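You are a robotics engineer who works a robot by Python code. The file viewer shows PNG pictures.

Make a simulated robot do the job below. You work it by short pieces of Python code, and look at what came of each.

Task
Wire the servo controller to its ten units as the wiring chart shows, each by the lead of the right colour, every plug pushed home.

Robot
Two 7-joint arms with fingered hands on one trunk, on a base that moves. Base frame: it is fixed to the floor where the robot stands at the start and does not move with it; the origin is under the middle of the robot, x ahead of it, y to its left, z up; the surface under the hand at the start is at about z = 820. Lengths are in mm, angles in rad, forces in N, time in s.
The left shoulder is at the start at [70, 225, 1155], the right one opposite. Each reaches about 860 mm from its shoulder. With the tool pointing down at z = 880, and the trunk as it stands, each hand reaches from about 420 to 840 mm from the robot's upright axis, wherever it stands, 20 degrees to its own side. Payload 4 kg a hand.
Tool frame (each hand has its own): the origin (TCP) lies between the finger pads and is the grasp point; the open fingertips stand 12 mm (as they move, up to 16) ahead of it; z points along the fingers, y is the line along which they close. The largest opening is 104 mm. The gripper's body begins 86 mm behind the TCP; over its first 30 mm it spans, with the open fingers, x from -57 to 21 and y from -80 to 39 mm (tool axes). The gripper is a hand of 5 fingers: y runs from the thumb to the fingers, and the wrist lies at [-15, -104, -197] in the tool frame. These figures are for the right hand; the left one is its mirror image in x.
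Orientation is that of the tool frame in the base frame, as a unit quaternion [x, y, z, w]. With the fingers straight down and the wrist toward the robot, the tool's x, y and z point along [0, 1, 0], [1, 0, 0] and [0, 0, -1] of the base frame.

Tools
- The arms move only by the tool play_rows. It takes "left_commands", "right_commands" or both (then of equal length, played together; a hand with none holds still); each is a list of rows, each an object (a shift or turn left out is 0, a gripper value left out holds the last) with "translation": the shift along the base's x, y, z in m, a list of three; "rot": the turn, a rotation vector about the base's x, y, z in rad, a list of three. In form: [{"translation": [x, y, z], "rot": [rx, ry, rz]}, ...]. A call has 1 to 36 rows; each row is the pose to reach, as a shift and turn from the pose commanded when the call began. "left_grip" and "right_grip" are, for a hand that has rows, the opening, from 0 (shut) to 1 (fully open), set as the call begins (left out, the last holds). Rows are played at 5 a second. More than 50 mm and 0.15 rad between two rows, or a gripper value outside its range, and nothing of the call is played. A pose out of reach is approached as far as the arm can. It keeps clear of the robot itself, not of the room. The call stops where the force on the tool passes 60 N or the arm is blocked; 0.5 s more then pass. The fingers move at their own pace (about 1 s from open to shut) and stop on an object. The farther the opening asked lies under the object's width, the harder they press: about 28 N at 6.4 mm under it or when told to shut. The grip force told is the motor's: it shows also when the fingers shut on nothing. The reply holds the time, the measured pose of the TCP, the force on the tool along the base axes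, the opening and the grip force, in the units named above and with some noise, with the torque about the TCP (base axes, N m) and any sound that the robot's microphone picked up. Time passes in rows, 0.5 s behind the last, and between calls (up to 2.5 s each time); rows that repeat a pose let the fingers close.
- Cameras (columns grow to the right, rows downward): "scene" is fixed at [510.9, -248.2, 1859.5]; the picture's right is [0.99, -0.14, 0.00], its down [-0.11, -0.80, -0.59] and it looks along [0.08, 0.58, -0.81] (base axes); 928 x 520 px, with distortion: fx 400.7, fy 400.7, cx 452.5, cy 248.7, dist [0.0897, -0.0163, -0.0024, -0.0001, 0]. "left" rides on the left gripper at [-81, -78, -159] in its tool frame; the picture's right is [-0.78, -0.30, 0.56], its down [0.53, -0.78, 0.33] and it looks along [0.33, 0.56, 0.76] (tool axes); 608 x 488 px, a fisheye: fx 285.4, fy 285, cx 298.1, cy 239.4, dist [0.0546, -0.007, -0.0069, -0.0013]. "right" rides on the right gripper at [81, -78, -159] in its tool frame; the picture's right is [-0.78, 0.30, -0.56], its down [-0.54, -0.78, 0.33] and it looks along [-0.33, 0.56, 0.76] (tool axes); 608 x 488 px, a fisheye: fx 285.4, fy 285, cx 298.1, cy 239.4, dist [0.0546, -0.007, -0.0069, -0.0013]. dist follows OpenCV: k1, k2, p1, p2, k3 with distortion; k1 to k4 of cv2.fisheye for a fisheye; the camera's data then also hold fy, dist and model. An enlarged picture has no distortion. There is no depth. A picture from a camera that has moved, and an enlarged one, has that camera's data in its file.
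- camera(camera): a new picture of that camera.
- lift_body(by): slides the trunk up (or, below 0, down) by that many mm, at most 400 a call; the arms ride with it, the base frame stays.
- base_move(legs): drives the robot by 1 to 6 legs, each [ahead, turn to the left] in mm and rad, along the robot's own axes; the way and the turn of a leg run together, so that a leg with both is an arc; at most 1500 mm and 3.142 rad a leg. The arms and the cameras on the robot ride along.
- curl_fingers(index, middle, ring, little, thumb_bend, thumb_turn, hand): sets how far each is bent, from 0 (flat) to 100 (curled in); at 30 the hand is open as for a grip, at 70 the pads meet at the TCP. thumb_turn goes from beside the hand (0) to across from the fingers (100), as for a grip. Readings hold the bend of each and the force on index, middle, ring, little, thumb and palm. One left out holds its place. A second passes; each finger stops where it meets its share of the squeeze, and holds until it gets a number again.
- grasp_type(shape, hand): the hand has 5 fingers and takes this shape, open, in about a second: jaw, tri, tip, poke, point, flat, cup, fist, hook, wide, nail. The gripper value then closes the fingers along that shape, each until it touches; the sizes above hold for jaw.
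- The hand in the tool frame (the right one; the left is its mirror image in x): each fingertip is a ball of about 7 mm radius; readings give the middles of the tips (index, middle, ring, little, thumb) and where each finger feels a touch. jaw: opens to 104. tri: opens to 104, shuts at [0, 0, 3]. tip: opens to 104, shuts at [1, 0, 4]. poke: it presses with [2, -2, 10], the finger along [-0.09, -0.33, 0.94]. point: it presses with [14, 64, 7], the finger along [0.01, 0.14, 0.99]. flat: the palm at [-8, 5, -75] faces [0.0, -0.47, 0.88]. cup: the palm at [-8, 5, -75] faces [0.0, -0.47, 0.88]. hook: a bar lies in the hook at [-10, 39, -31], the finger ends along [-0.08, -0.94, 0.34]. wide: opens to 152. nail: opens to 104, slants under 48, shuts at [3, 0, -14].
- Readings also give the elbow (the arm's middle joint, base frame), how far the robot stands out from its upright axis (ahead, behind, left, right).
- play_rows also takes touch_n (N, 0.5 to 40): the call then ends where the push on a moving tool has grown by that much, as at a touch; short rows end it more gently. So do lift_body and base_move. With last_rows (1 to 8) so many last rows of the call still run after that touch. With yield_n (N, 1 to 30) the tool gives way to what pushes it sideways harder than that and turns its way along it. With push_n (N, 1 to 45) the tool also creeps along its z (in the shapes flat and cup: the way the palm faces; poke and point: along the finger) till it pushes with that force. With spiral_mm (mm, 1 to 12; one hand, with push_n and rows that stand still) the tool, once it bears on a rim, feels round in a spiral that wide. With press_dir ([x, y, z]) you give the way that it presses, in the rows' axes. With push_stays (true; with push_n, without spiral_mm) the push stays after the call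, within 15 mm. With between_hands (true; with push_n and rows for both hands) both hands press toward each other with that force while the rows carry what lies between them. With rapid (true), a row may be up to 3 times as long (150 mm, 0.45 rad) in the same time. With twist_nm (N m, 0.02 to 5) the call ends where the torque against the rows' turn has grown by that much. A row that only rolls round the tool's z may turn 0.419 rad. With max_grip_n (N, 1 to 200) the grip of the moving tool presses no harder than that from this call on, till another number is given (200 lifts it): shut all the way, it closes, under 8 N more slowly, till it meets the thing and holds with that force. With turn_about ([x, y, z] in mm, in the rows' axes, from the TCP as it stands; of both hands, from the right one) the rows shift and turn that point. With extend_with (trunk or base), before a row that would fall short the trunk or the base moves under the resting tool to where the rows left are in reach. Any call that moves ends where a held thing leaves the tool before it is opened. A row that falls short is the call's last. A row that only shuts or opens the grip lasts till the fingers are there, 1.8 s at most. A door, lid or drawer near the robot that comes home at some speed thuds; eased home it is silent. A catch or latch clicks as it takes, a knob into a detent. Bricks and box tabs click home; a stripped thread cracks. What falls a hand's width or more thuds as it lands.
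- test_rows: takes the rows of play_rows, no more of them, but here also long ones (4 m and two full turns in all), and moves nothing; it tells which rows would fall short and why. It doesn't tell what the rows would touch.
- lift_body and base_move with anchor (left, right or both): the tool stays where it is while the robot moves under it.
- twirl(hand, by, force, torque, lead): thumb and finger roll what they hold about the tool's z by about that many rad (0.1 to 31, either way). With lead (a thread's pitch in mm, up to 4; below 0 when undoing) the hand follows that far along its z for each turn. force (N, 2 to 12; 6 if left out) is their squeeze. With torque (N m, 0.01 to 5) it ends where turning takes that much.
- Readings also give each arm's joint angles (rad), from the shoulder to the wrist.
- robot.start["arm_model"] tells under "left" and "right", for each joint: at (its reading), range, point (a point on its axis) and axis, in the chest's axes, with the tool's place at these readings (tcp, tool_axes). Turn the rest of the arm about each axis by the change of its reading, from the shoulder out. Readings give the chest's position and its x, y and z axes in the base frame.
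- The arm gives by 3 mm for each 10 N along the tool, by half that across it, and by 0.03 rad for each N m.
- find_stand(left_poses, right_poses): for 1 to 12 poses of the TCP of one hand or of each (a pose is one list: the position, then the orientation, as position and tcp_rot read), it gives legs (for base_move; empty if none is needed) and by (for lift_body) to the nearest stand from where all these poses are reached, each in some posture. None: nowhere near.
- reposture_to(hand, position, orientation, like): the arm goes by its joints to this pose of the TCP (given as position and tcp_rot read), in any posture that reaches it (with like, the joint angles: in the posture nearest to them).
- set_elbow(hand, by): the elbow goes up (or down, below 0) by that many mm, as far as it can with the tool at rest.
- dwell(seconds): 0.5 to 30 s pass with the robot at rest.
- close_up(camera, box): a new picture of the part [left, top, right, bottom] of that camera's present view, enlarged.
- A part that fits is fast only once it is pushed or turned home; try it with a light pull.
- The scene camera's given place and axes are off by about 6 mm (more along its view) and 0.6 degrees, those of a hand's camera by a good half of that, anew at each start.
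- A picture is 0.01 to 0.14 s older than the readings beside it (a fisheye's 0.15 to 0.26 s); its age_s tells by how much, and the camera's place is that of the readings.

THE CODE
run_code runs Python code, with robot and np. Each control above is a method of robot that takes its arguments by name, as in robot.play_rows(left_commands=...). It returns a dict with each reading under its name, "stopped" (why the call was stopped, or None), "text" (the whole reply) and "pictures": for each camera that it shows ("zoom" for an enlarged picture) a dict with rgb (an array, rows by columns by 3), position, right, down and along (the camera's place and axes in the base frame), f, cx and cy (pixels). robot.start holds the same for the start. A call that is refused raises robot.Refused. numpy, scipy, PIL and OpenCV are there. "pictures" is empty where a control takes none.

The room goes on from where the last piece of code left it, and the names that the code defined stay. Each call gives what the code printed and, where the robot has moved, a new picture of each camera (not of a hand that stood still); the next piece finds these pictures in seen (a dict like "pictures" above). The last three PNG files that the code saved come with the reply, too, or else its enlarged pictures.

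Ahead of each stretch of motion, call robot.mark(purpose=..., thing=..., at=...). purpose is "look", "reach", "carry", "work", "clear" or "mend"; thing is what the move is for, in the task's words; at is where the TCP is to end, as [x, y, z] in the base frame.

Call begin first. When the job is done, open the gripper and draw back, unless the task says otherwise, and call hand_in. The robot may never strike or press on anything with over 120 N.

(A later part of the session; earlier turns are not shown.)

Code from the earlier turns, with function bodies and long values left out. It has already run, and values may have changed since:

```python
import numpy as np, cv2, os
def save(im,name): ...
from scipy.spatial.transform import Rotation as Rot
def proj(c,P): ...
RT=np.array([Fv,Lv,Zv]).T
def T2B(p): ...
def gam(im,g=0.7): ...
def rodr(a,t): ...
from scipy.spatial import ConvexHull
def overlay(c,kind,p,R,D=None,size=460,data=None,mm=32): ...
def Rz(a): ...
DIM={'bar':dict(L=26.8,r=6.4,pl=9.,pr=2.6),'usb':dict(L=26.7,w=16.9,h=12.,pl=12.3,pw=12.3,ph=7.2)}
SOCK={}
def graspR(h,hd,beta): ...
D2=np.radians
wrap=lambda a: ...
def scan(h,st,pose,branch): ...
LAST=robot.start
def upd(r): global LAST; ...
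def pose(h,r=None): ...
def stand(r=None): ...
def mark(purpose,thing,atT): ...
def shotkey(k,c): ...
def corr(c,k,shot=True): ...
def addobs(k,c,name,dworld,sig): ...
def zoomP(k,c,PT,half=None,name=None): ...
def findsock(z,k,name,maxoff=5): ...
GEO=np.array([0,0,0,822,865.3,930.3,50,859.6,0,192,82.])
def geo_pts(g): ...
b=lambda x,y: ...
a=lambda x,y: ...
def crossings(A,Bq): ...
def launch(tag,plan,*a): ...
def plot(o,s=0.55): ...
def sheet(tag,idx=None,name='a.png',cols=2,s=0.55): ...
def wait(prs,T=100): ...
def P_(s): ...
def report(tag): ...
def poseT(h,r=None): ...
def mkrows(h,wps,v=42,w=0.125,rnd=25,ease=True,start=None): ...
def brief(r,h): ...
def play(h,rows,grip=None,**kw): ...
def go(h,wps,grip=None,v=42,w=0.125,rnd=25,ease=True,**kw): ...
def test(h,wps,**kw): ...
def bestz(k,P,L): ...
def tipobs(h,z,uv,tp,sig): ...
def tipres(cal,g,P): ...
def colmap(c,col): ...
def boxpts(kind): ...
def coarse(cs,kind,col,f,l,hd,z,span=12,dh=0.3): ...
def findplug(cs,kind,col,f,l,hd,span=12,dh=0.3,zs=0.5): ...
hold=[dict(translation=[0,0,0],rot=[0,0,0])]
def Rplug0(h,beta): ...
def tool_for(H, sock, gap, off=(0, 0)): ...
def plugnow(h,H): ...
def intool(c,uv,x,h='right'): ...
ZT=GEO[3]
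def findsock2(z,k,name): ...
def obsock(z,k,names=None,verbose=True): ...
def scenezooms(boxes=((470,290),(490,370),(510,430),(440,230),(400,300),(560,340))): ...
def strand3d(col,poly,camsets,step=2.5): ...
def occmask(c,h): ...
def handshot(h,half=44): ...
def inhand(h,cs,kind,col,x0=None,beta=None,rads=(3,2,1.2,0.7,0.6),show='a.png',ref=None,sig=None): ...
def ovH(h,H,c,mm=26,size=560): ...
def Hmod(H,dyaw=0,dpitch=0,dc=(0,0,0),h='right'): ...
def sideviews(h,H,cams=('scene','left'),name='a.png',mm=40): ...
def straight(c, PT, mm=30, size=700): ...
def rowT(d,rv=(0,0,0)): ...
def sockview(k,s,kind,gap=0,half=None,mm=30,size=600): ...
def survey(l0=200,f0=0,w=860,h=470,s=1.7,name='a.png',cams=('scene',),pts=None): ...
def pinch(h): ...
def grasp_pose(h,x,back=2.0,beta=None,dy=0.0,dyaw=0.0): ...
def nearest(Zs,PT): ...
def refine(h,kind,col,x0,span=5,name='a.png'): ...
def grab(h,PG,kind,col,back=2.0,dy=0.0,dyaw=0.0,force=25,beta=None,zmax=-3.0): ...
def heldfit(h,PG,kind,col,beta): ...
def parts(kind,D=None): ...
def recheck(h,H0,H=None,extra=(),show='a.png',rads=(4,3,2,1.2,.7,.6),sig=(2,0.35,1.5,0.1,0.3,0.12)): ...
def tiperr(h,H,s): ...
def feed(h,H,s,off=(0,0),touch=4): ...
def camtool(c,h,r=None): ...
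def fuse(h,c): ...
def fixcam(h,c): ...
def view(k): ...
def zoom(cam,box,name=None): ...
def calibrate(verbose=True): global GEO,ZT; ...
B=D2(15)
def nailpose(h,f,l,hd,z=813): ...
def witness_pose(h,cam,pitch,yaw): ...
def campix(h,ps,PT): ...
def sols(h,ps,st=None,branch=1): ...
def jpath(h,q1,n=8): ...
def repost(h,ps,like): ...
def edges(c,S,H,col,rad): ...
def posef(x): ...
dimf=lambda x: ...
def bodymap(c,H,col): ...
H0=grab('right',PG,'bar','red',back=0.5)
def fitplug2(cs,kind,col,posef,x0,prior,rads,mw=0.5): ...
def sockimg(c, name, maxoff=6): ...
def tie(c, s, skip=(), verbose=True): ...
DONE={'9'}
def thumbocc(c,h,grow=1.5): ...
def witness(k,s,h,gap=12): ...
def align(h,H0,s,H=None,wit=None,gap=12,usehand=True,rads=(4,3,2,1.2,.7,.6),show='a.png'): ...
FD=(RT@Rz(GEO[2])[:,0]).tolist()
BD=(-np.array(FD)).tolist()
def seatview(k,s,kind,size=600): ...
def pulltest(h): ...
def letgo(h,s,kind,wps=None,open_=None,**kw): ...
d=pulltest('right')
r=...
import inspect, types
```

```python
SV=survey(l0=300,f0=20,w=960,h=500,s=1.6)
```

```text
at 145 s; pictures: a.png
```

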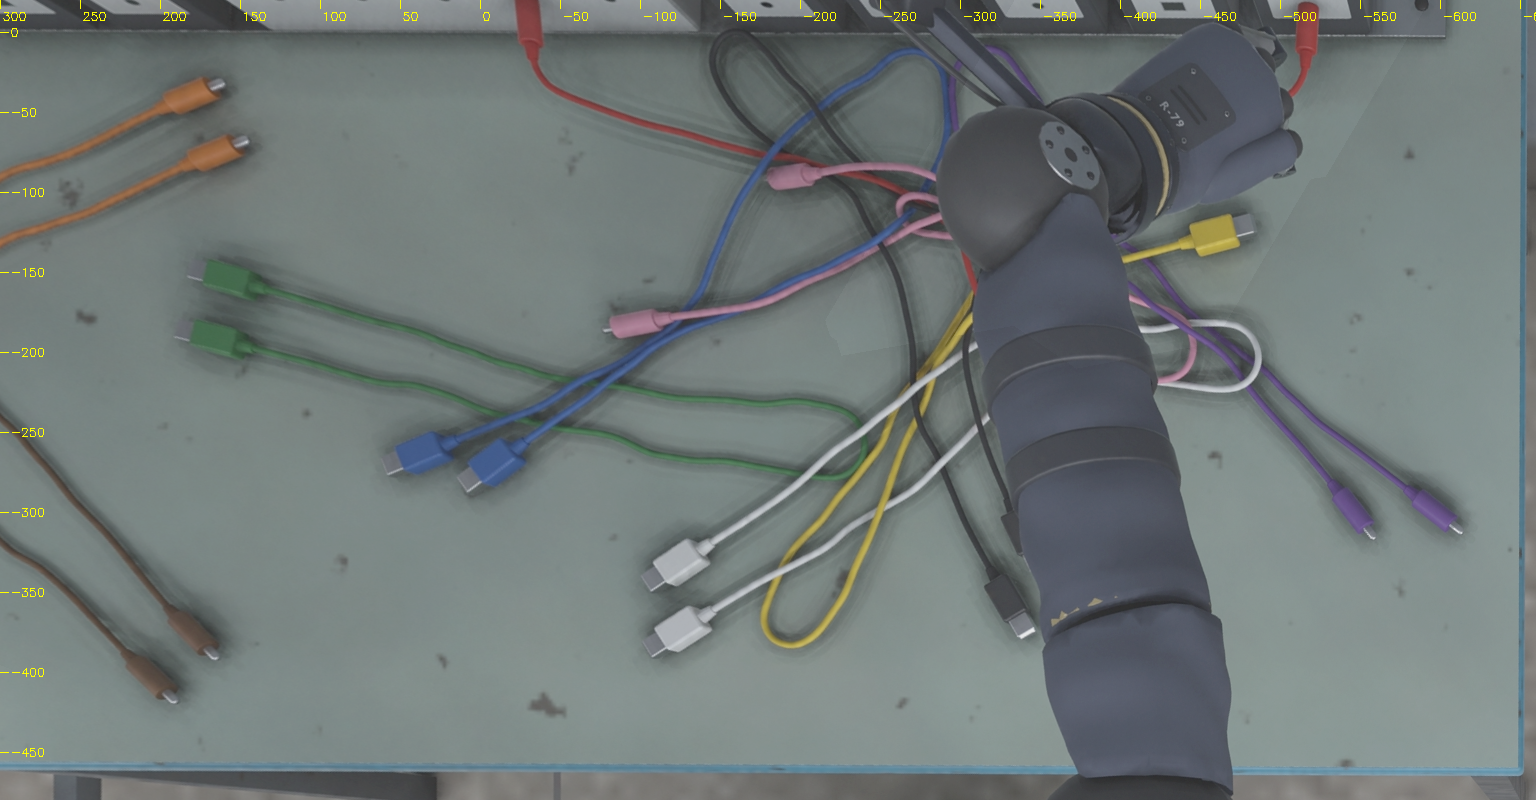

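```python
ims=[];PK={}
for n,(f,l,hd) in dict(P1=(-90,-195,100),P2=(-183,-96,97)).items():
    c=nearest(SV['scene'],[f,l,ZT+6]); x,pr=findplug([c],'bar','pink',f,l,D2(hd)); PK[n]=x; ims.append(overlay(c,'bar',*pr,size=560,mm=60))
save(np.hstack(ims),'a.png')
cl=view('left'); z=zoomP('left',cl,[-130,-250,ZT],50); save(z['rgb'],'b.png')
cr=view('right'); save(cr['rgb'],'c.png')
```

```text
pink score 0.85 [ -91.6 -195.4  825.5] hd 95.7 pitch 0.5 roll -0.0
pink score 0.94 [-182.1  -97.3  825.6] hd 102.2 pitch -0.3 roll 0.0
at 145 s; pictures: a.png, b.png, c.png
```

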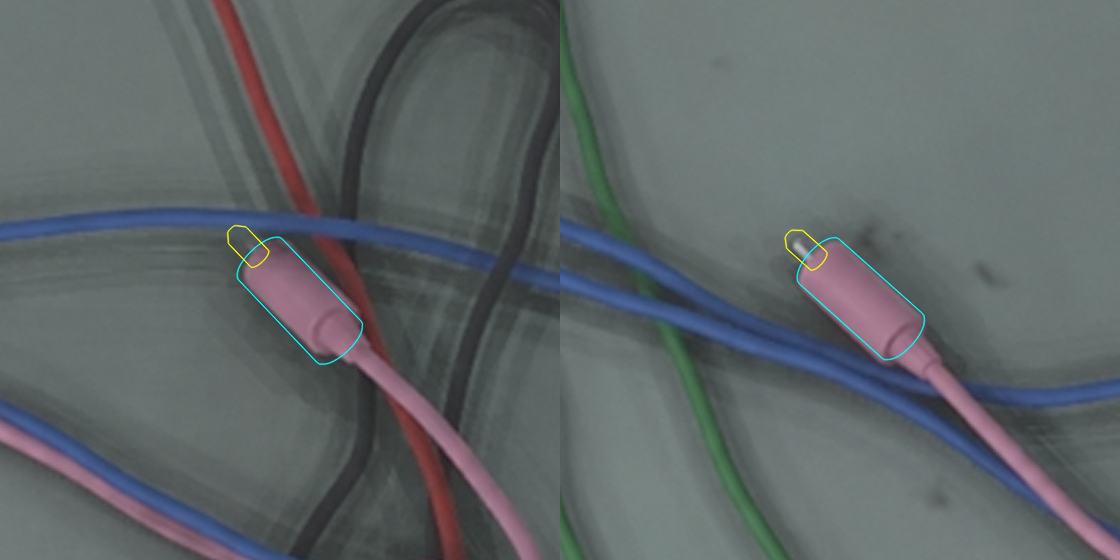

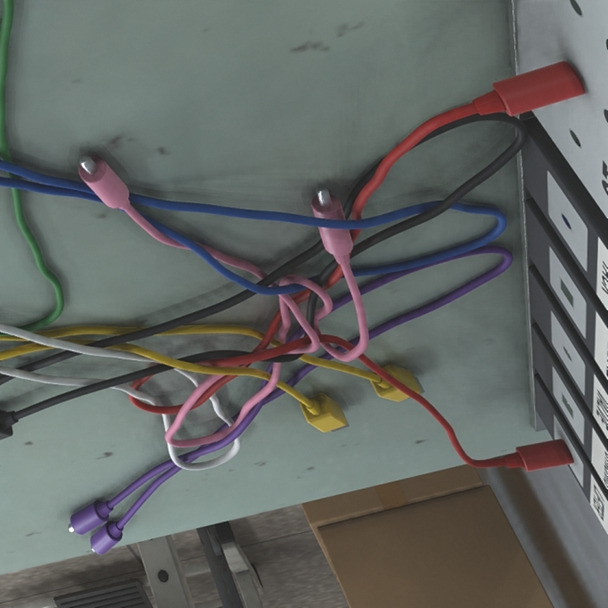

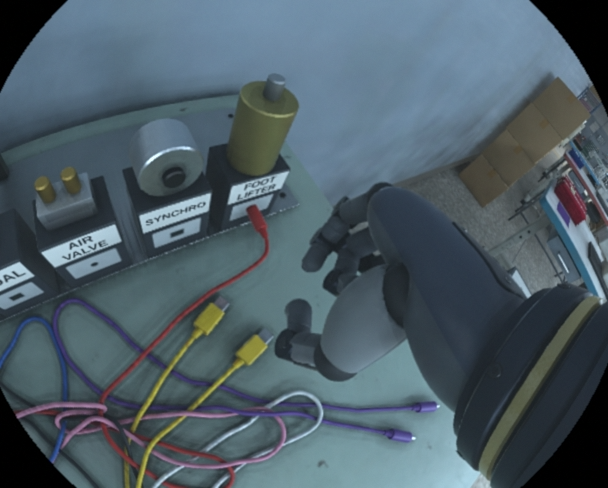

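```python
zl=corr(zoomP('left',cl,[-92,-195,ZT+6],20),'left'); zr=corr(zoomP('right',cr,[-110,-300,ZT+6],70),'right')
zl2=corr(zoomP('left',cl,[-182,-97,ZT+6],20),'left')
zk=corr(zoomP('left',cl,[-120,-300,ZT+10],24),'left')
a_=straight(zl,[-92,-195,ZT+10],50,700); b_=straight(zl2,[-182,-97,ZT+6],45,700); k_=straight(zk,[-120,-300,ZT+10],70,700)
save(np.hstack([gam(a_['rgb']),gam(b_['rgb'])]),'a.png'); save(np.hstack([gam(k_['rgb']),gam(cv2.resize(zr['rgb'],(700,700)))]),'b.png')
```

```text
at 145 s; pictures: a.png, b.png
```

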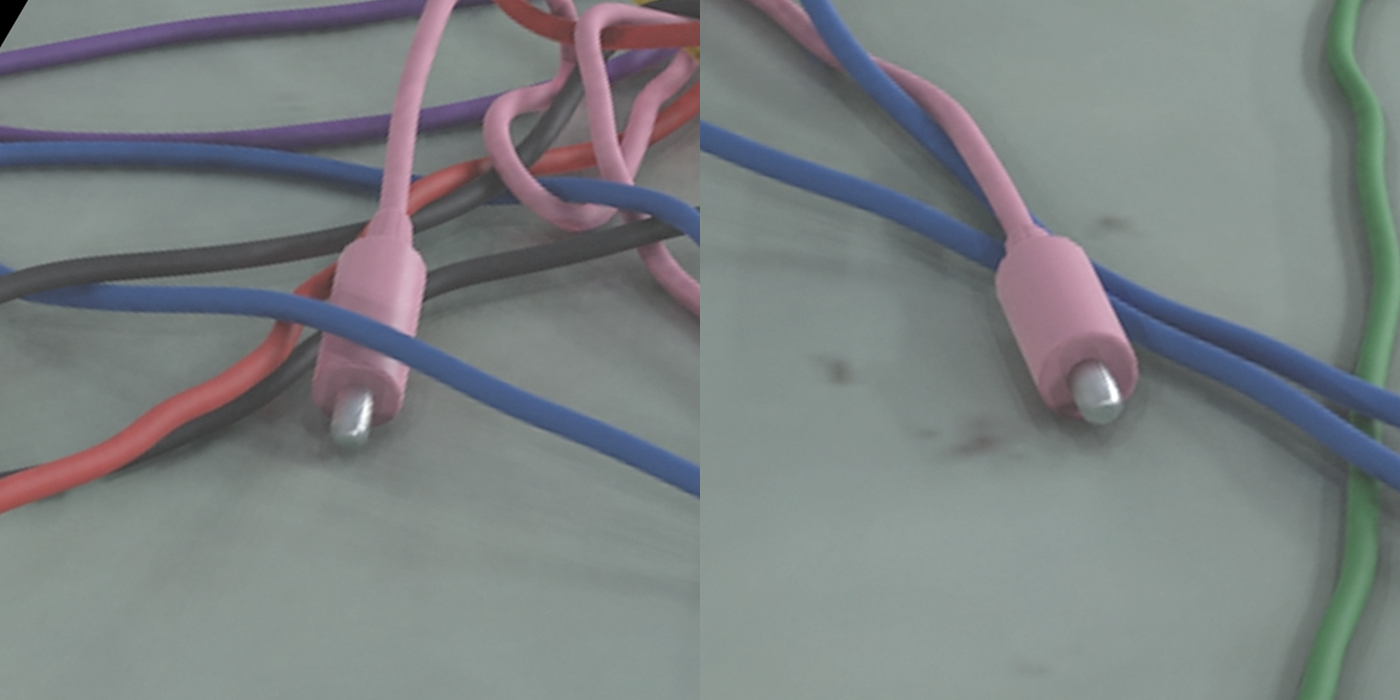

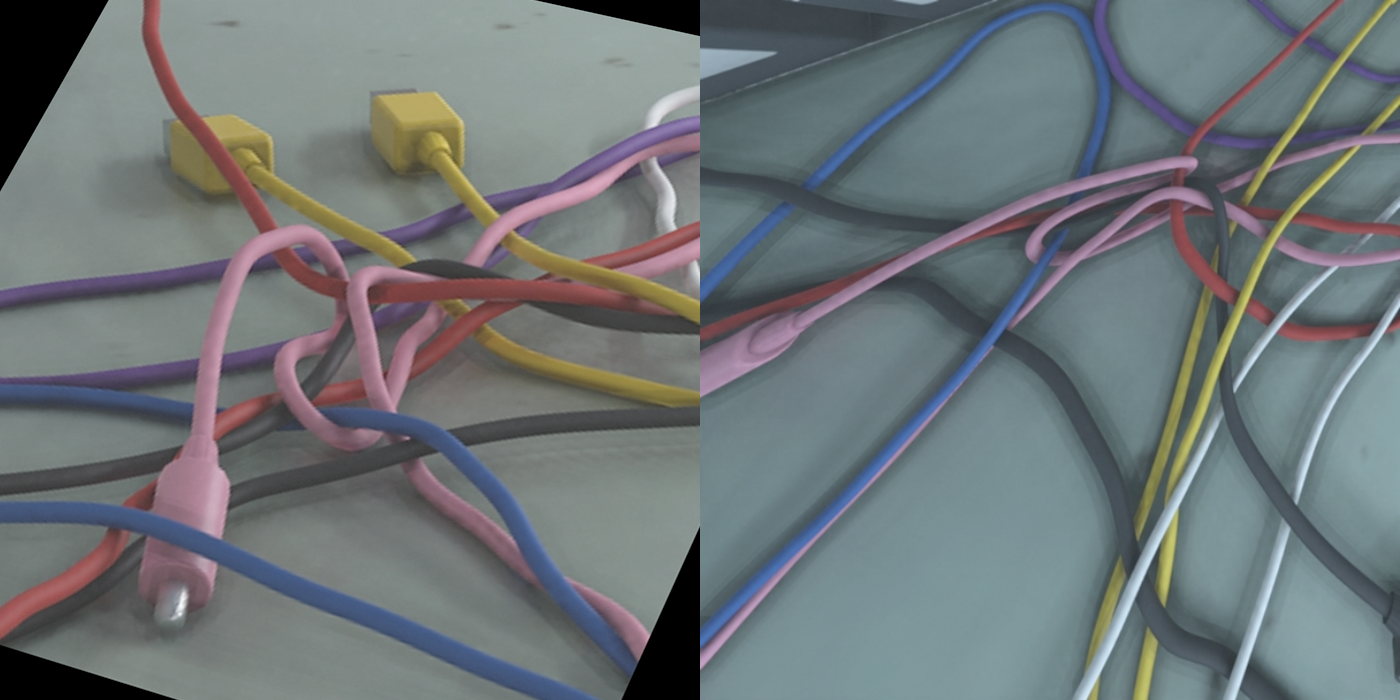

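```python
import inspect
def freefit(cs,kind,col,x0,rads=(3,2,1.2,.7,.6),sg=(3,3,4,0.2,0.3,0.1)):
    x0=np.array(x0,float); sg=np.array(sg,float)
    if kind=='bar': sg[5]=1e-3
    def posef(x,i=0):
        Rw=RT@Rz(x[3])@rodr([0,1,0],x[4])@rodr([1,0,0],x[5]); return T2B(x[:3])+Rw[:,0]*DIM[kind]['L']/2,Rw
    x,sd=fitplug2(cs,kind,col,posef,x0,lambda x:(x-x0)/sg,rads)
    print(x[:3].round(1),np.degrees(x[3:]).round(1),'sd',sd[:3].round(1),np.degrees(sd[3:]).round(1))
    return x,[overlay(c,kind,*posef(x),size=520,mm=36) for c in cs]
cS=nearest(SV['scene'],[-92,-195,ZT+6])
x1,ims=freefit([cS,zl],'bar','pink',[-91,-195,ZT+11,D2(96),D2(20),0])
cS2=nearest(SV['scene'],[-182,-97,ZT+6])
x2,ims2=freefit([cS2,zl2],'bar','pink',PK['P2'])
save(np.vstack([np.hstack(ims),np.hstack(ims2)]),'a.png')
```

```text
[ -94.5 -197.   831.1] [86.8 19.3  0. ] sd [0.1 0.3 0.2] [0.8 1.4 0.1]
[-184.1  -98.7  827.6] [99.6  4.  -0. ] sd [0.  0.2 0.1] [0.3 0.5 0.1]
at 145 s; pictures: a.png
```

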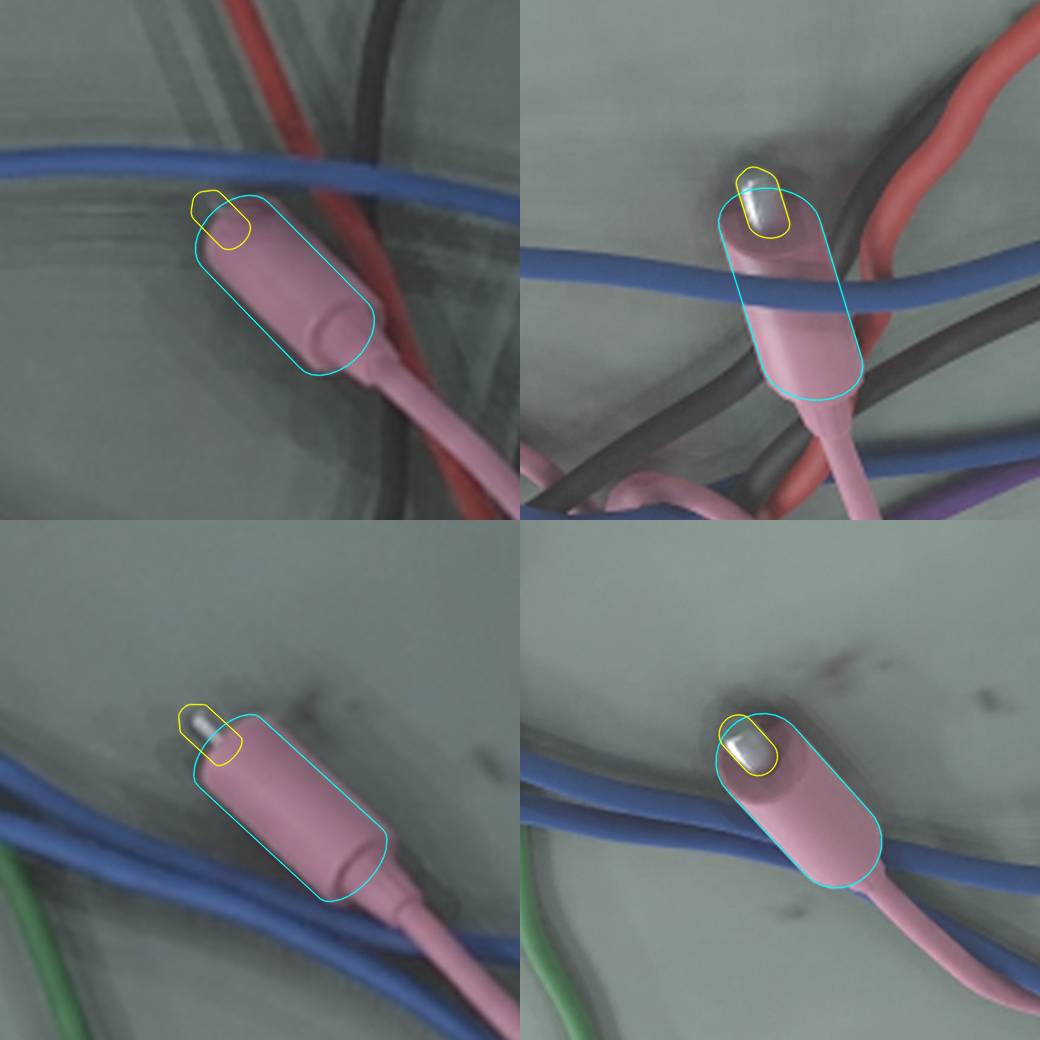

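```python
h='right'
print('red in-hand was',H0['x'].round(2))
def gp3(h,x,back=2.0,inang=None,up=2.6):
    # grasp of a plug that lies pitched (x[4] = nose down)
    beta=(B if inang is None else inang)-x[4]; Rg=graspR(h,x[3],beta); dv=Rz(x[3])@rodr([0,1,0],x[4])@[1,0,0]
    return np.array(x[:3])+[0,0,up]-dv*back-Rg@pinch(h),Rg
PG=np.array([-93.5,-196.5,831,D2(90),D2(19),0])
tgt,Rg=gp3(h,PG,inang=D2(17)); print(tgt)
Hn=dict(H0); 
st0=stand()
for st in ([-738,13,0.3,1156],[-700,25,0.3,1156],[-690,28,0.3,1156],[-670,34,0.3,1156]):
    print(st,[scan(h,np.array(st,float),ps,1) for ps in ((tgt,Rg),tool_for(Hn,'AIR',-9),grasp_pose(h,PK['P2']),tool_for(Hn,'7',-9),tool_for(Hn,'8',-9),tool_for(Hn,'6',-9))])
test(h,[(tgt+[-5,-15,65],Rg),(tgt+[0,0,18],Rg)])
print(LAST['stands out'] if 'stands out' in LAST else [k for k in LAST if 'stand' in k])
```

```text
red in-hand was [  3.3   -0.64 -12.16   0.05   0.01  -0.  ]
[ -93.5   -202.877  820.399]
[-738, 13, 0.3, 1156] [' -40.. 70 m0.47', '-120.. 40 m0.59', ' -30.. 40 m0.44', '-120.. 50 m0.27', '-120.. 50 m0.40', '   none        ']
[-700, 25, 0.3, 1156] [' -30.. 70 m0.40', ' -30.. 70 m0.53', ' -30.. 70 m0.35', '-110.. 50 m0.36', '-110.. 50 m0.38', '-110.. 50 m0.29']
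[-690, 28, 0.3, 1156] [' -30.. 70 m0.39', ' -30.. 70 m0.52', ' -30.. 70 m0.32', '-110.. 50 m0.35', '-110.. 50 m0.38', '-100.. 50 m0.32']
[-670, 34, 0.3, 1156] [' -30.. 60 m0.36', ' -30.. 70 m0.48', ' -30.. 70 m0.25', '-110.. 50 m0.34', '-110.. 50 m0.37', '-100.. 50 m0.32']
11 rows: every row is in reach
right fingertips at the last pose, as now bent (base frame): [[758.0, 377.0, 852.0], [742.0, 359.0, 888.0], [745.0, 344.0, 895.0], [747.0, 333.0, 903.0], [725.0, 363.0, 855.0]]
[649.0, 270.0, 504.0, 715.0]
at 145 s; pictures: scene
```

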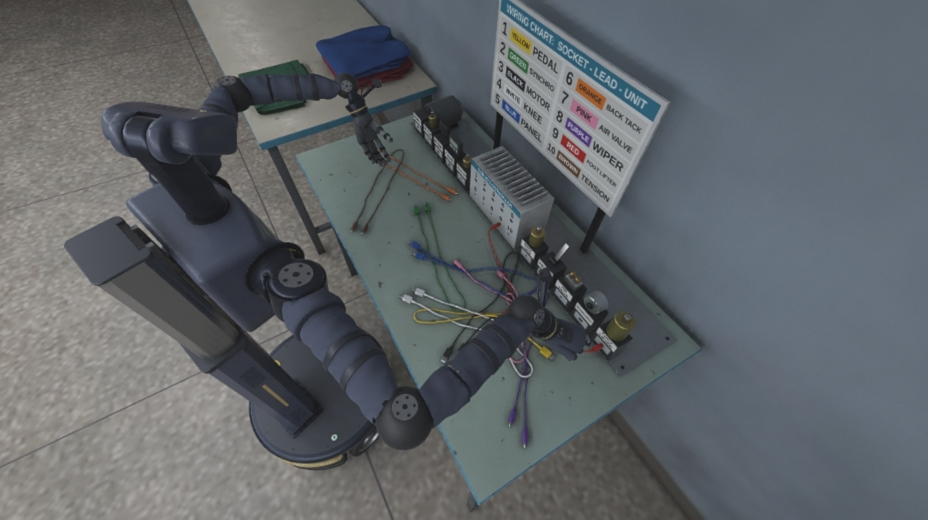

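```python
mark('reach','pink lead, first plug',tgt)
r=go(h,[(tgt+[-5,-15,65],Rg),(tgt+[0,0,18],Rg)],rnd=35)
c=corr(zoomP(h,view(h),PG[:3],52),h); c['occ']=occmask(c,h)
zl=corr(zoomP('left',view('left'),PG[:3],20),'left'); zl=straight(zl,PG[:3],45,560); zl['sig']=0.4
xr,ims=freefit([c,zl],'bar','pink',PG,sg=(3,3,1.5,.2,.1,.1)); p,R=poseT(h); print('in tool',(R.T@(xr[:3]-p)).round(1))
save(np.hstack(ims),'a.png')
```

```text
t147.4 right at [ -92.3 -203.5  840.4] F(tab) [ 0.4 -0.3 -0.2] open 20.9 grip 0.3 q [ 1.28  1.23 -1.58  1.81 -2.35  1.   -2.  ] | stopped: None | right joints allow a turn about the tool's z of: [5.411, -0.524]
[ -94.4 -196.1  832.8] [85.8 21.6 -0. ] sd [0.1 0.1 0.2] [0.5 0.9 0.1]
in tool [ 7.3 -2.3  6.6]
at 147 s; pictures: scene, right, a.png
```

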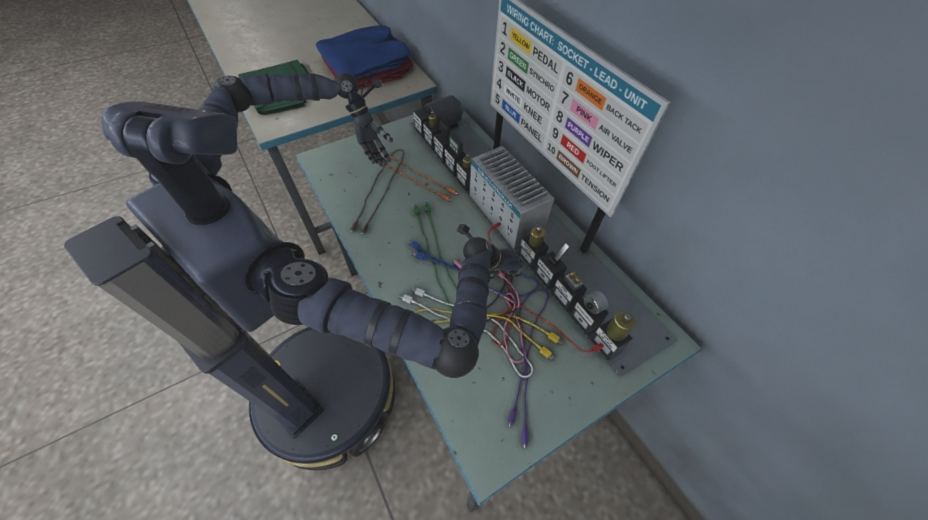

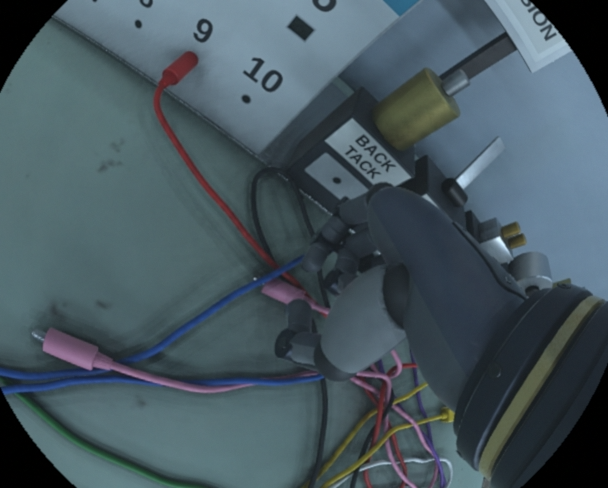

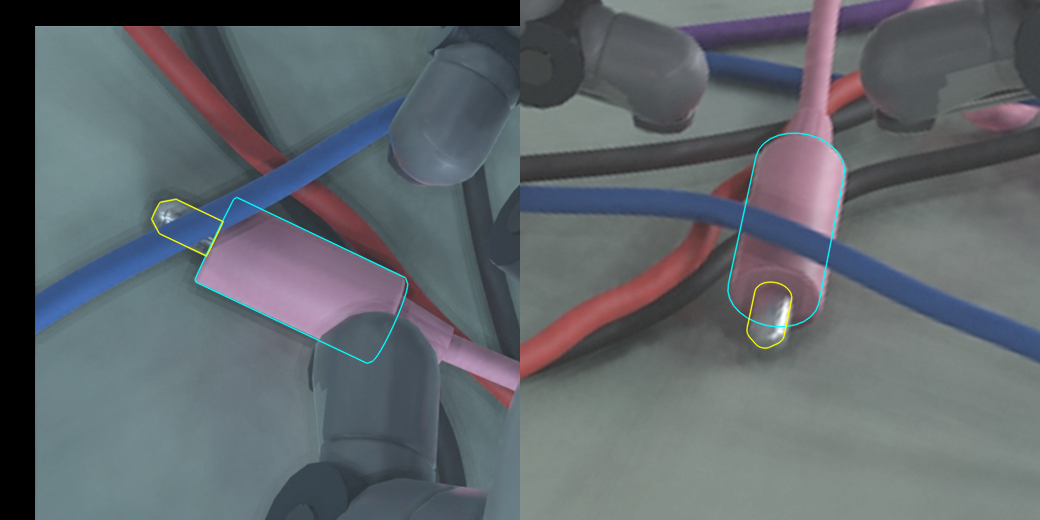

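```python
PG=xr
tgt,Rg=gp3(h,PG,back=1.5,inang=D2(17),up=1.5); print(tgt)
r=go(h,[(tgt+[0,0,7],Rg),(tgt,Rg)],v=3,rnd=2,ease=False,touch_n=3)
p,R=poseT(h); print('off',(p-tgt).round(1))
if p[2]-tgt[2]<3:
    r=play(h,hold*4,grip=0.0,max_grip_n=25); print(r[h+'_fingertips'][0],r[h+'_fingertips'][4],r[h+'_finger forces'])
c=handshot(h); c['occ']=occmask(c,h)
zl=corr(zoomP('left',view('left'),PG[:3],20),'left'); zl=straight(zl,PG[:3],45,560); zl['sig']=0.4; zl['occ']=thumbocc(zl,h)
xr,ims=freefit([c,zl],'bar','pink',PG,sg=(3,3,2,.2,.15,.1)); p,R=poseT(h); print('in tool',(R.T@(xr[:3]-p)).round(1))
save(np.hstack(ims),'a.png')
```

```text
[ -94.846 -202.534  821.195]
t149.3 right at [ -93.6 -200.7  821.2] F(tab) [ 0.1 -0.2  0.8] open 20.9 grip 0.1 q [ 1.25  1.18 -1.59  1.8  -2.44  1.08 -1.88] | stopped: None | right joints allow a turn about the tool's z of: [5.411, -0.698]
off [1.3 1.9 0. ]
t151.4 right at [ -93.5 -200.5  821.1] F(tab) [0.8 0.6 0.2] open 2.1 grip 24.7 q [ 1.25  1.18 -1.59  1.8  -2.44  1.08 -1.88] | stopped: None | left_mean force: [-0.07, -0.05, 0.14] ; right_mean force: [0.21, 0.38, 0.29] ; right_touch: [[2.5, 2.5, -9.7], -, -, -, [2.2, -8.4, -11.5]] ; right joints allow a turn about the tool's z of: [5.411, -0.698]
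[4.6, 7.2, -11.8] [4.5, -12.3, -14.8] [26.8, 0.0, 0.0, 0.1, 25.5, 0.0]
[ -97.5 -196.3  830.8] [86.2 17.1 -0. ] sd [0.2 0.3 0.4] [0.6 1.1 0.1]
in tool [  3.3  -3.7 -10.6]
at 151 s; pictures: scene, right, a.png
```

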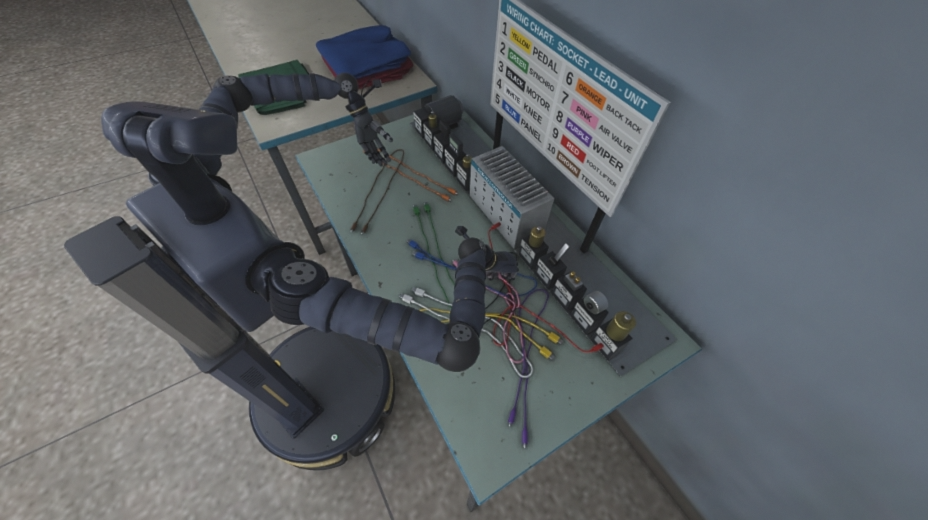

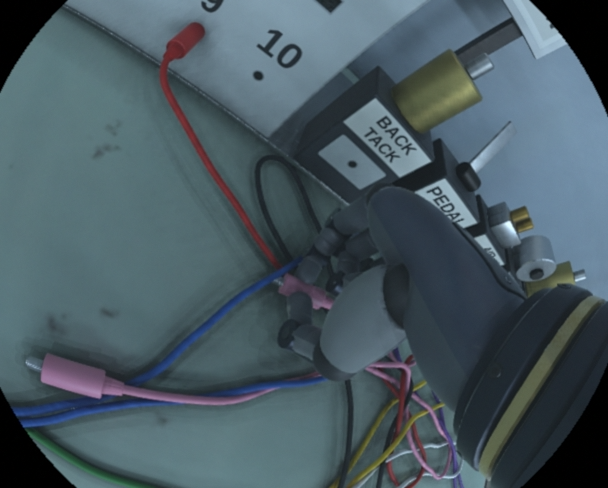

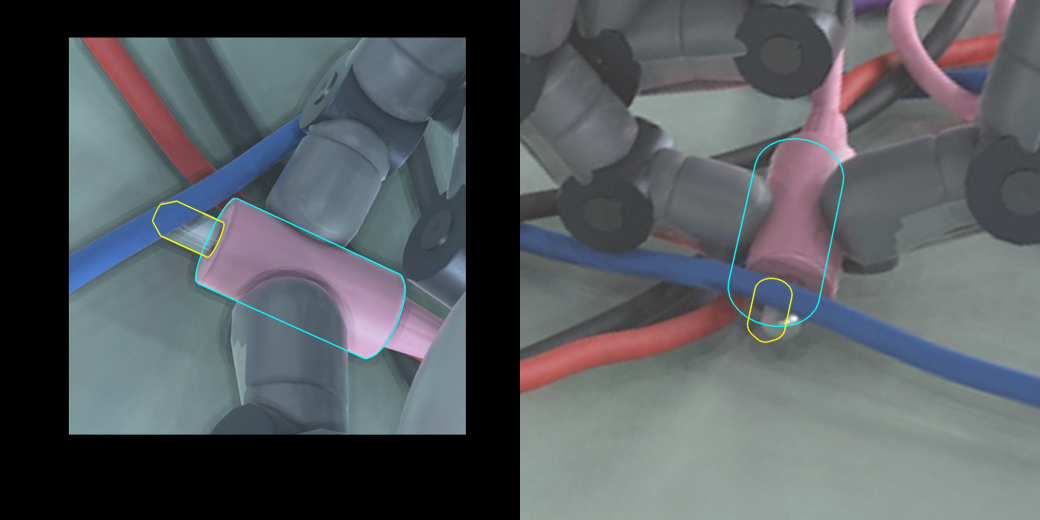

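```python
def Hfrom(h,x,kind,col,beta=None):
    beta=B if beta is None else beta; p,R=poseT(h); cc=R.T@(x[:3]-p); Rl=R.T@Rz(x[3])@rodr([0,1,0],x[4])@rodr([1,0,0],x[5])
    e=Rot.from_matrix(Rplug0(h,beta).T@Rl).as_euler('ZYX')
    if kind=='bar': e[2]=0
    return dict(x=np.r_[cc,e],c=cc,R=Rplug0(h,beta)@Rz(e[0])@rodr([0,1,0],e[1])@rodr([1,0,0],e[2]),kind=kind,col=col,beta=beta)
H0=Hfrom(h,xr,'bar','pink'); H0['x'][1]=-2.8; H0['c'][1]=-2.8; print(H0['x'].round(2))
Pt,Rt=tool_for(H0,'AIR',16); p,R=poseT(h)
mark('carry','pink lead, first plug to AIR VALVE',tool_for(H0,'AIR',-9)[0])
Rm=Rot.from_matrix(Rt@R.T).as_rotvec()
r=go(h,[(p+[-2,-9,9],R),(p+[-4,-32,48],Rot.from_rotvec(Rm*0.12).as_matrix()@R),(Pt+[-22,35,25],Rot.from_rotvec(Rm*0.8).as_matrix()@R),(Pt,Rt)],v=30,rnd=20)
H=recheck(h,H0,show=None,sig=(2,0.6,1.5,0.1,0.3,0.12))
H=align(h,H0,'AIR',H,gap=16)
```

```text
[  3.28  -2.8  -10.61   0.    -0.04   0.  ]
t155.0 right at [ -42.5 -364.5  846.7] F(tab) [ 0.9 -0.   0.2] open 0.9 grip 25.0 q [ 1.25  1.09 -1.47  1.35 -2.32  1.58 -0.86] | stopped: None | right_touch: [[3.1, 3.3, -8.5], -, -, -, [2.9, -9.4, -11.3]] ; right joints allow a turn about the tool's z of: [1.222, -1.571]
in hand: centre [ 3.   -3.4  -9.59] pinch in plug [ 0.6 -0.9  4. ] yaw pitch roll [ 0.7 -1.  -0. ] sd [0.2  0.19 0.38] [0.6 1.4 0.1]
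tie left ['PEDAL 3.1', 'SYN 3.4'] spread [0.2 0.2]
in hand [ 2.8 -3.2 -9.2] ypr [ 0.4 -0.4 -0. ] delta [-1.8  0.3 -1.4] sd [0.3 0.5 0.1] [0.2 0.9 0.4]
tip depth -18.9 left -1.4 up -3.0 | yaw 0.1 pitch -2.1 roll -0.1
at 155 s; pictures: scene, right, a.png
```

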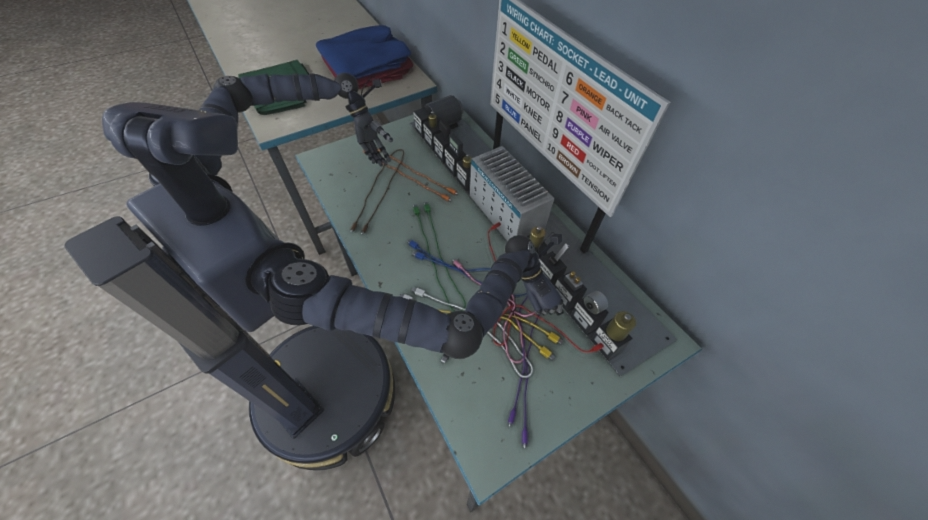

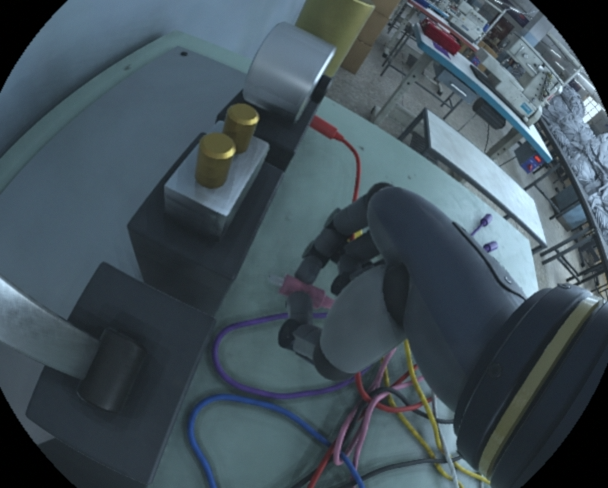

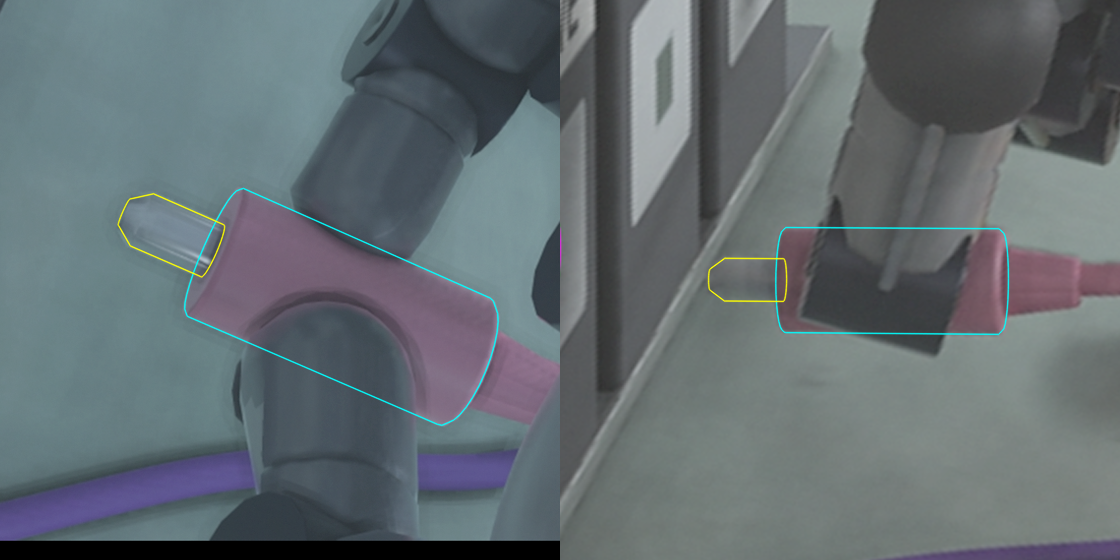

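```python
Pt,Rt=tool_for(H,'AIR',4)
r=go(h,[(Pt,Rt)],v=8,w=0.05)
H=align(h,H0,'AIR',H,gap=4,rads=(2,1.2,.7,.6))
e=tiperr(h,H,'AIR')
if abs(e[1])<3 and abs(e[2])<3 and abs(H['x'][2]+9.2)<2.5:
    mark('work','pink plug into AIR VALVE',tool_for(H,'AIR',-9)[0])
    e=feed(h,H,'AIR',touch=3)
    cw=witness('left','AIR',h,0); save(gam(cw['rgb']),'b.png')
```

```text
t156.0 right at [ -27.  -363.4  849.2] F(tab) [ 1.5  0.6 -0.2] open 0.9 grip 24.8 q [ 1.25  1.06 -1.46  1.3  -2.34  1.56 -0.86] | stopped: None | right_touch: [[3.6, 3.3, -9.2], -, -, -, [2.4, -9.2, -11.1]] ; right joints allow a turn about the tool's z of: [1.222, -1.571]
tie left ['PEDAL 2.8', 'SYN 3.2'] spread [0.2 0.2]
in hand [ 2.9 -3.3 -9.3] ypr [ 0.1 -0.4 -0. ] delta [-2.6 -0.  -0.7] sd [0.3 0.5 0.1] [0.2 0.9 0.4]
tip depth -5.3 left -0.5 up 0.1 | yaw -0.1 pitch -0.2 roll 0.1
tip depth -5.3 left -0.5 up 0.1 | yaw -0.1 pitch -0.2 roll 0.1
t157.8 right at [ -20.9 -362.8  847.4] F(tab) [-0.6 -1.8 -1. ] open 0.8 grip 24.8 q [ 1.25  1.04 -1.46  1.27 -2.35  1.54 -0.86] | stopped: stopped in row 7 (right hand): the force on the tool changed by as much as was asked; the commanded pose now lies on the row's line, as far along as the tool got | right_touch: [[4.2, 3.1, -9.5], -, -, -, [1.8, -9.0, -11.4]] ; right joints allow a turn about the tool's z of: [1.047, -1.571] ; stopped in row 7 (right hand): the force on the tool changed by as much as was asked; the commanded pose now lies on the row's line, as far along as the tool got
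tip depth 0.7 left -0.6 up -0.7 | yaw -0.2 pitch 0.2 roll -0.1
tie left ['PEDAL 2.9', 'AIR 1.7', 'SYN 3.3'] spread [0.1 2.2 0.1]
at 158 s; pictures: scene, right, a.png, b.png
```

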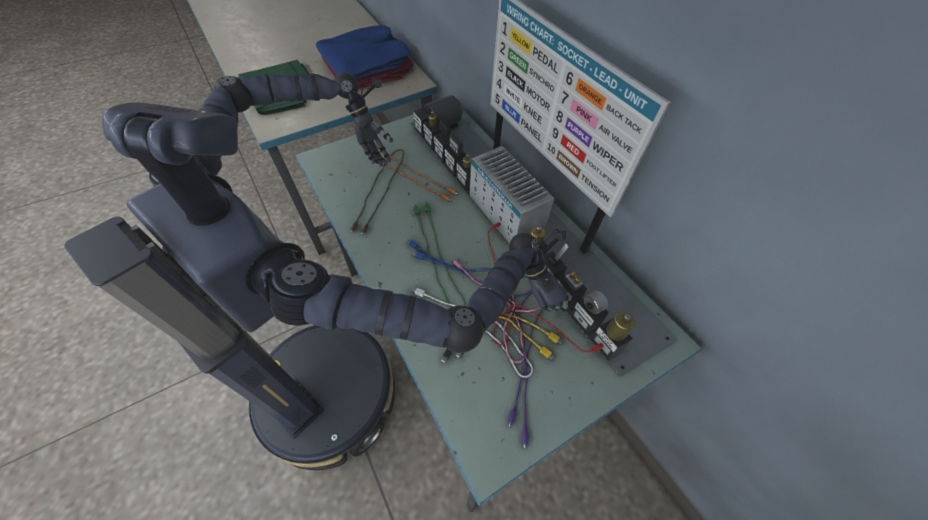

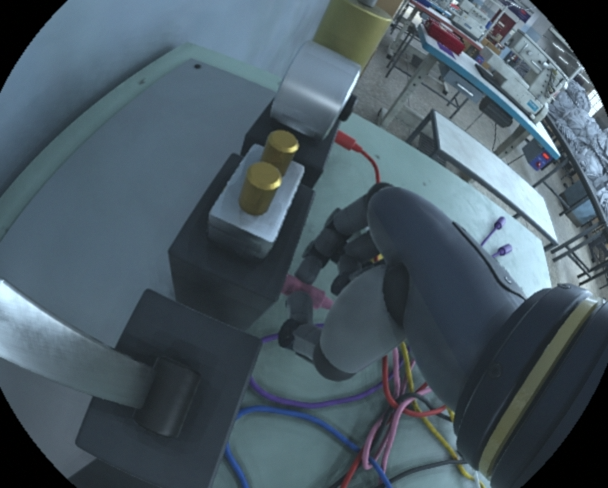

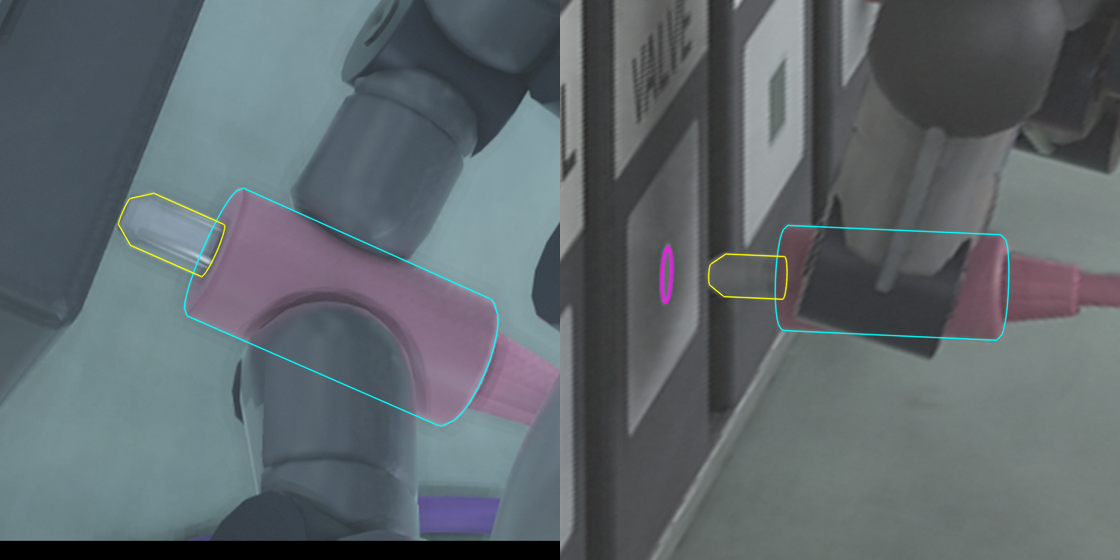

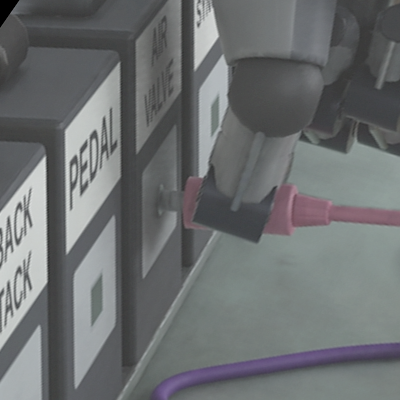

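```python
r=play(h,[rowT([0.3,-0.6,-0.1]),rowT([1.2,-0.9,-0.2]),rowT([2.2,-0.9,-0.2]),rowT([3.2,-0.9,-0.2]),rowT([4.2,-0.9,-0.2])],touch_n=3)
e=tiperr(h,H,'AIR')
def wview(k,s,h,mm=22,size=560):
    z=zoomP(k,view(k),SOCK[s]+[-15,0,0],20 if k!='scene' else 45); c,ok=tie(corr(z,k,False),s,skip=(s,),verbose=False); c=straight(c,SOCK[s]+[-12,0,0],mm,size); c['rgb']=gam(c['rgb'],0.65).copy(); return c
cw=wview('left','AIR',h); tip,Rp=plugnow(h,H)
save(np.hstack([cw['rgb'],overlay(cw,'bar',T2B(tip-Rp[:,0]*9),RT@Rp,size=560,mm=22)]),'a.png')
```

```text
t159.0 right at [ -20.8 -363.2  847.4] F(tab) [-1.  -1.3 -0.3] open 0.8 grip 25.5 q [ 1.25  1.04 -1.46  1.27 -2.35  1.54 -0.87] | stopped: stopped in row 3 (right hand): the force on the tool changed by as much as was asked; the commanded pose now lies on the row's line, as far along as the tool got | right_touch: [[2.9, 2.8, -9.6], -, -, -, [1.4, -9.5, -11.4]] ; right joints allow a turn about the tool's z of: [1.047, -1.571] ; stopped in row 3 (right hand): the force on the tool changed by as much as was asked; the commanded pose now lies on the row's line, as far along as the tool got
tip depth 0.7 left -1.0 up -0.6 | yaw -0.1 pitch 0.4 roll -0.1
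at 159 s; pictures: scene, a.png
```

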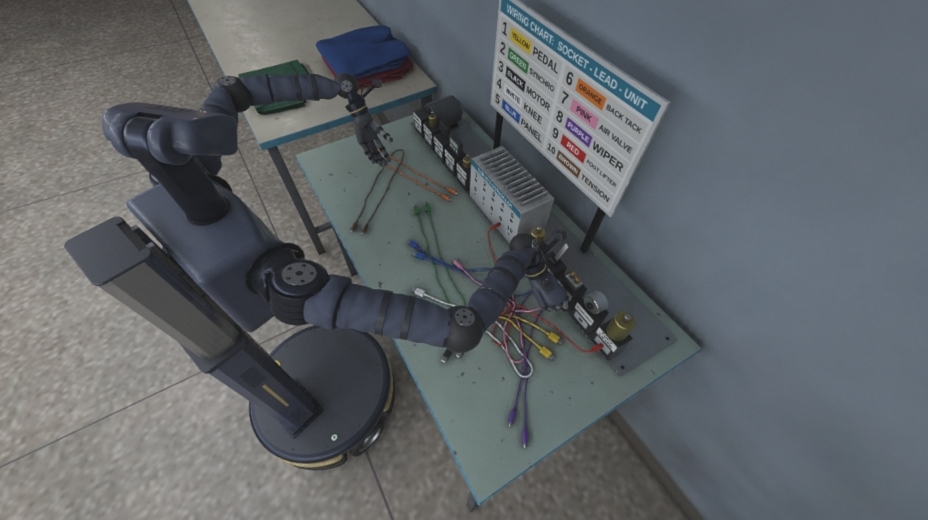

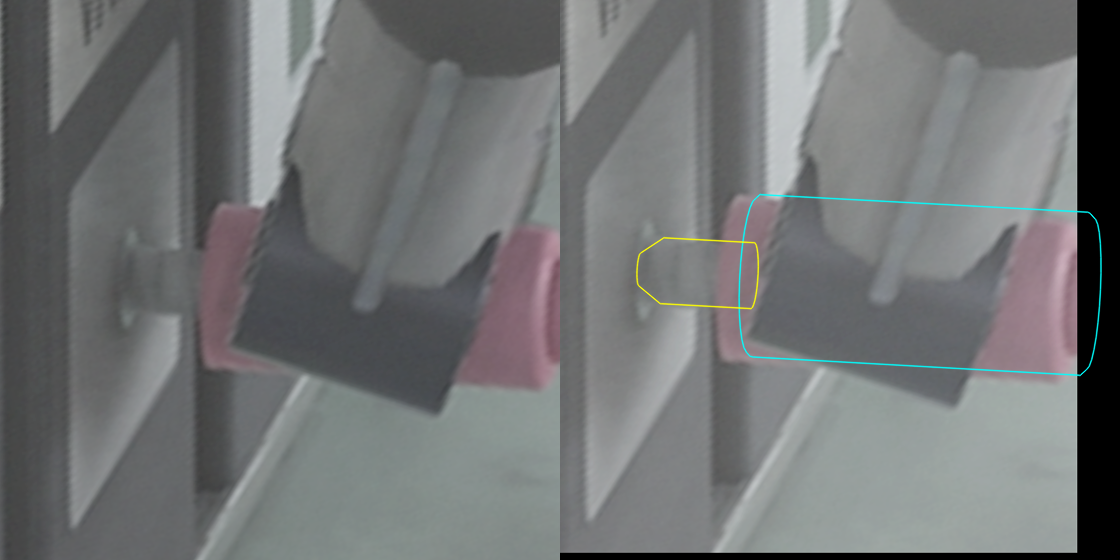

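```python
def pushhome(h,n=19):
    p0=poseT(h)[0]; r=play(h,[rowT([1,0,0]),rowT([2,0,0])]+[rowT([3,0,0])]*8,push_n=n,press_dir=FD); d=poseT(h)[0]-p0; snap='snap' in r['text'] or 'click' in r['text']; print('push: went',d.round(1),'snap',snap); return snap,d
snap,d=pushhome(h)
if snap: d=pulltest(h)
cw=wview('left','AIR',h); save(cw['rgb'],'a.png')
```

```text
t161.5 right at [ -10.5 -364.   848.6] F(tab) [-18.2  -0.8  -1.8] open 0.8 grip 25.4 q [ 1.26  1.   -1.46  1.19 -2.35  1.53 -0.9 ] | stopped: None | left_mean force: [0.01, -0.01, 0.11] ; right_mean force: [-11.94, -6.15, -0.18] ; right_touch: [[1.7, 2.5, -9.1], -, -, -, [-0.1, -7.9, -11.5]] ; right joints allow a turn about the tool's z of: [0.873, -1.571] ; heard: snap
push: went [10.4 -0.8  1.2] snap True
t162.9 right at [ -14.9 -361.1  848.5] F(tab) [ 4.3 -2.7 -1.4] open 0.9 grip 25.1 q [ 1.26  1.03 -1.46  1.24 -2.35  1.54 -0.88] | stopped: None | left_mean force: [-0.13, 0.11, 0.18] ; right_mean force: [0.91, -2.02, -0.61] ; right_touch: [[3.7, 3.1, -8.6], -, -, -, [3.7, -8.8, -10.4]] ; right joints allow a turn about the tool's z of: [1.047, -1.571]
pull: went [-4.4  2.9 -0.1]
at 163 s; pictures: scene, right, a.png
```

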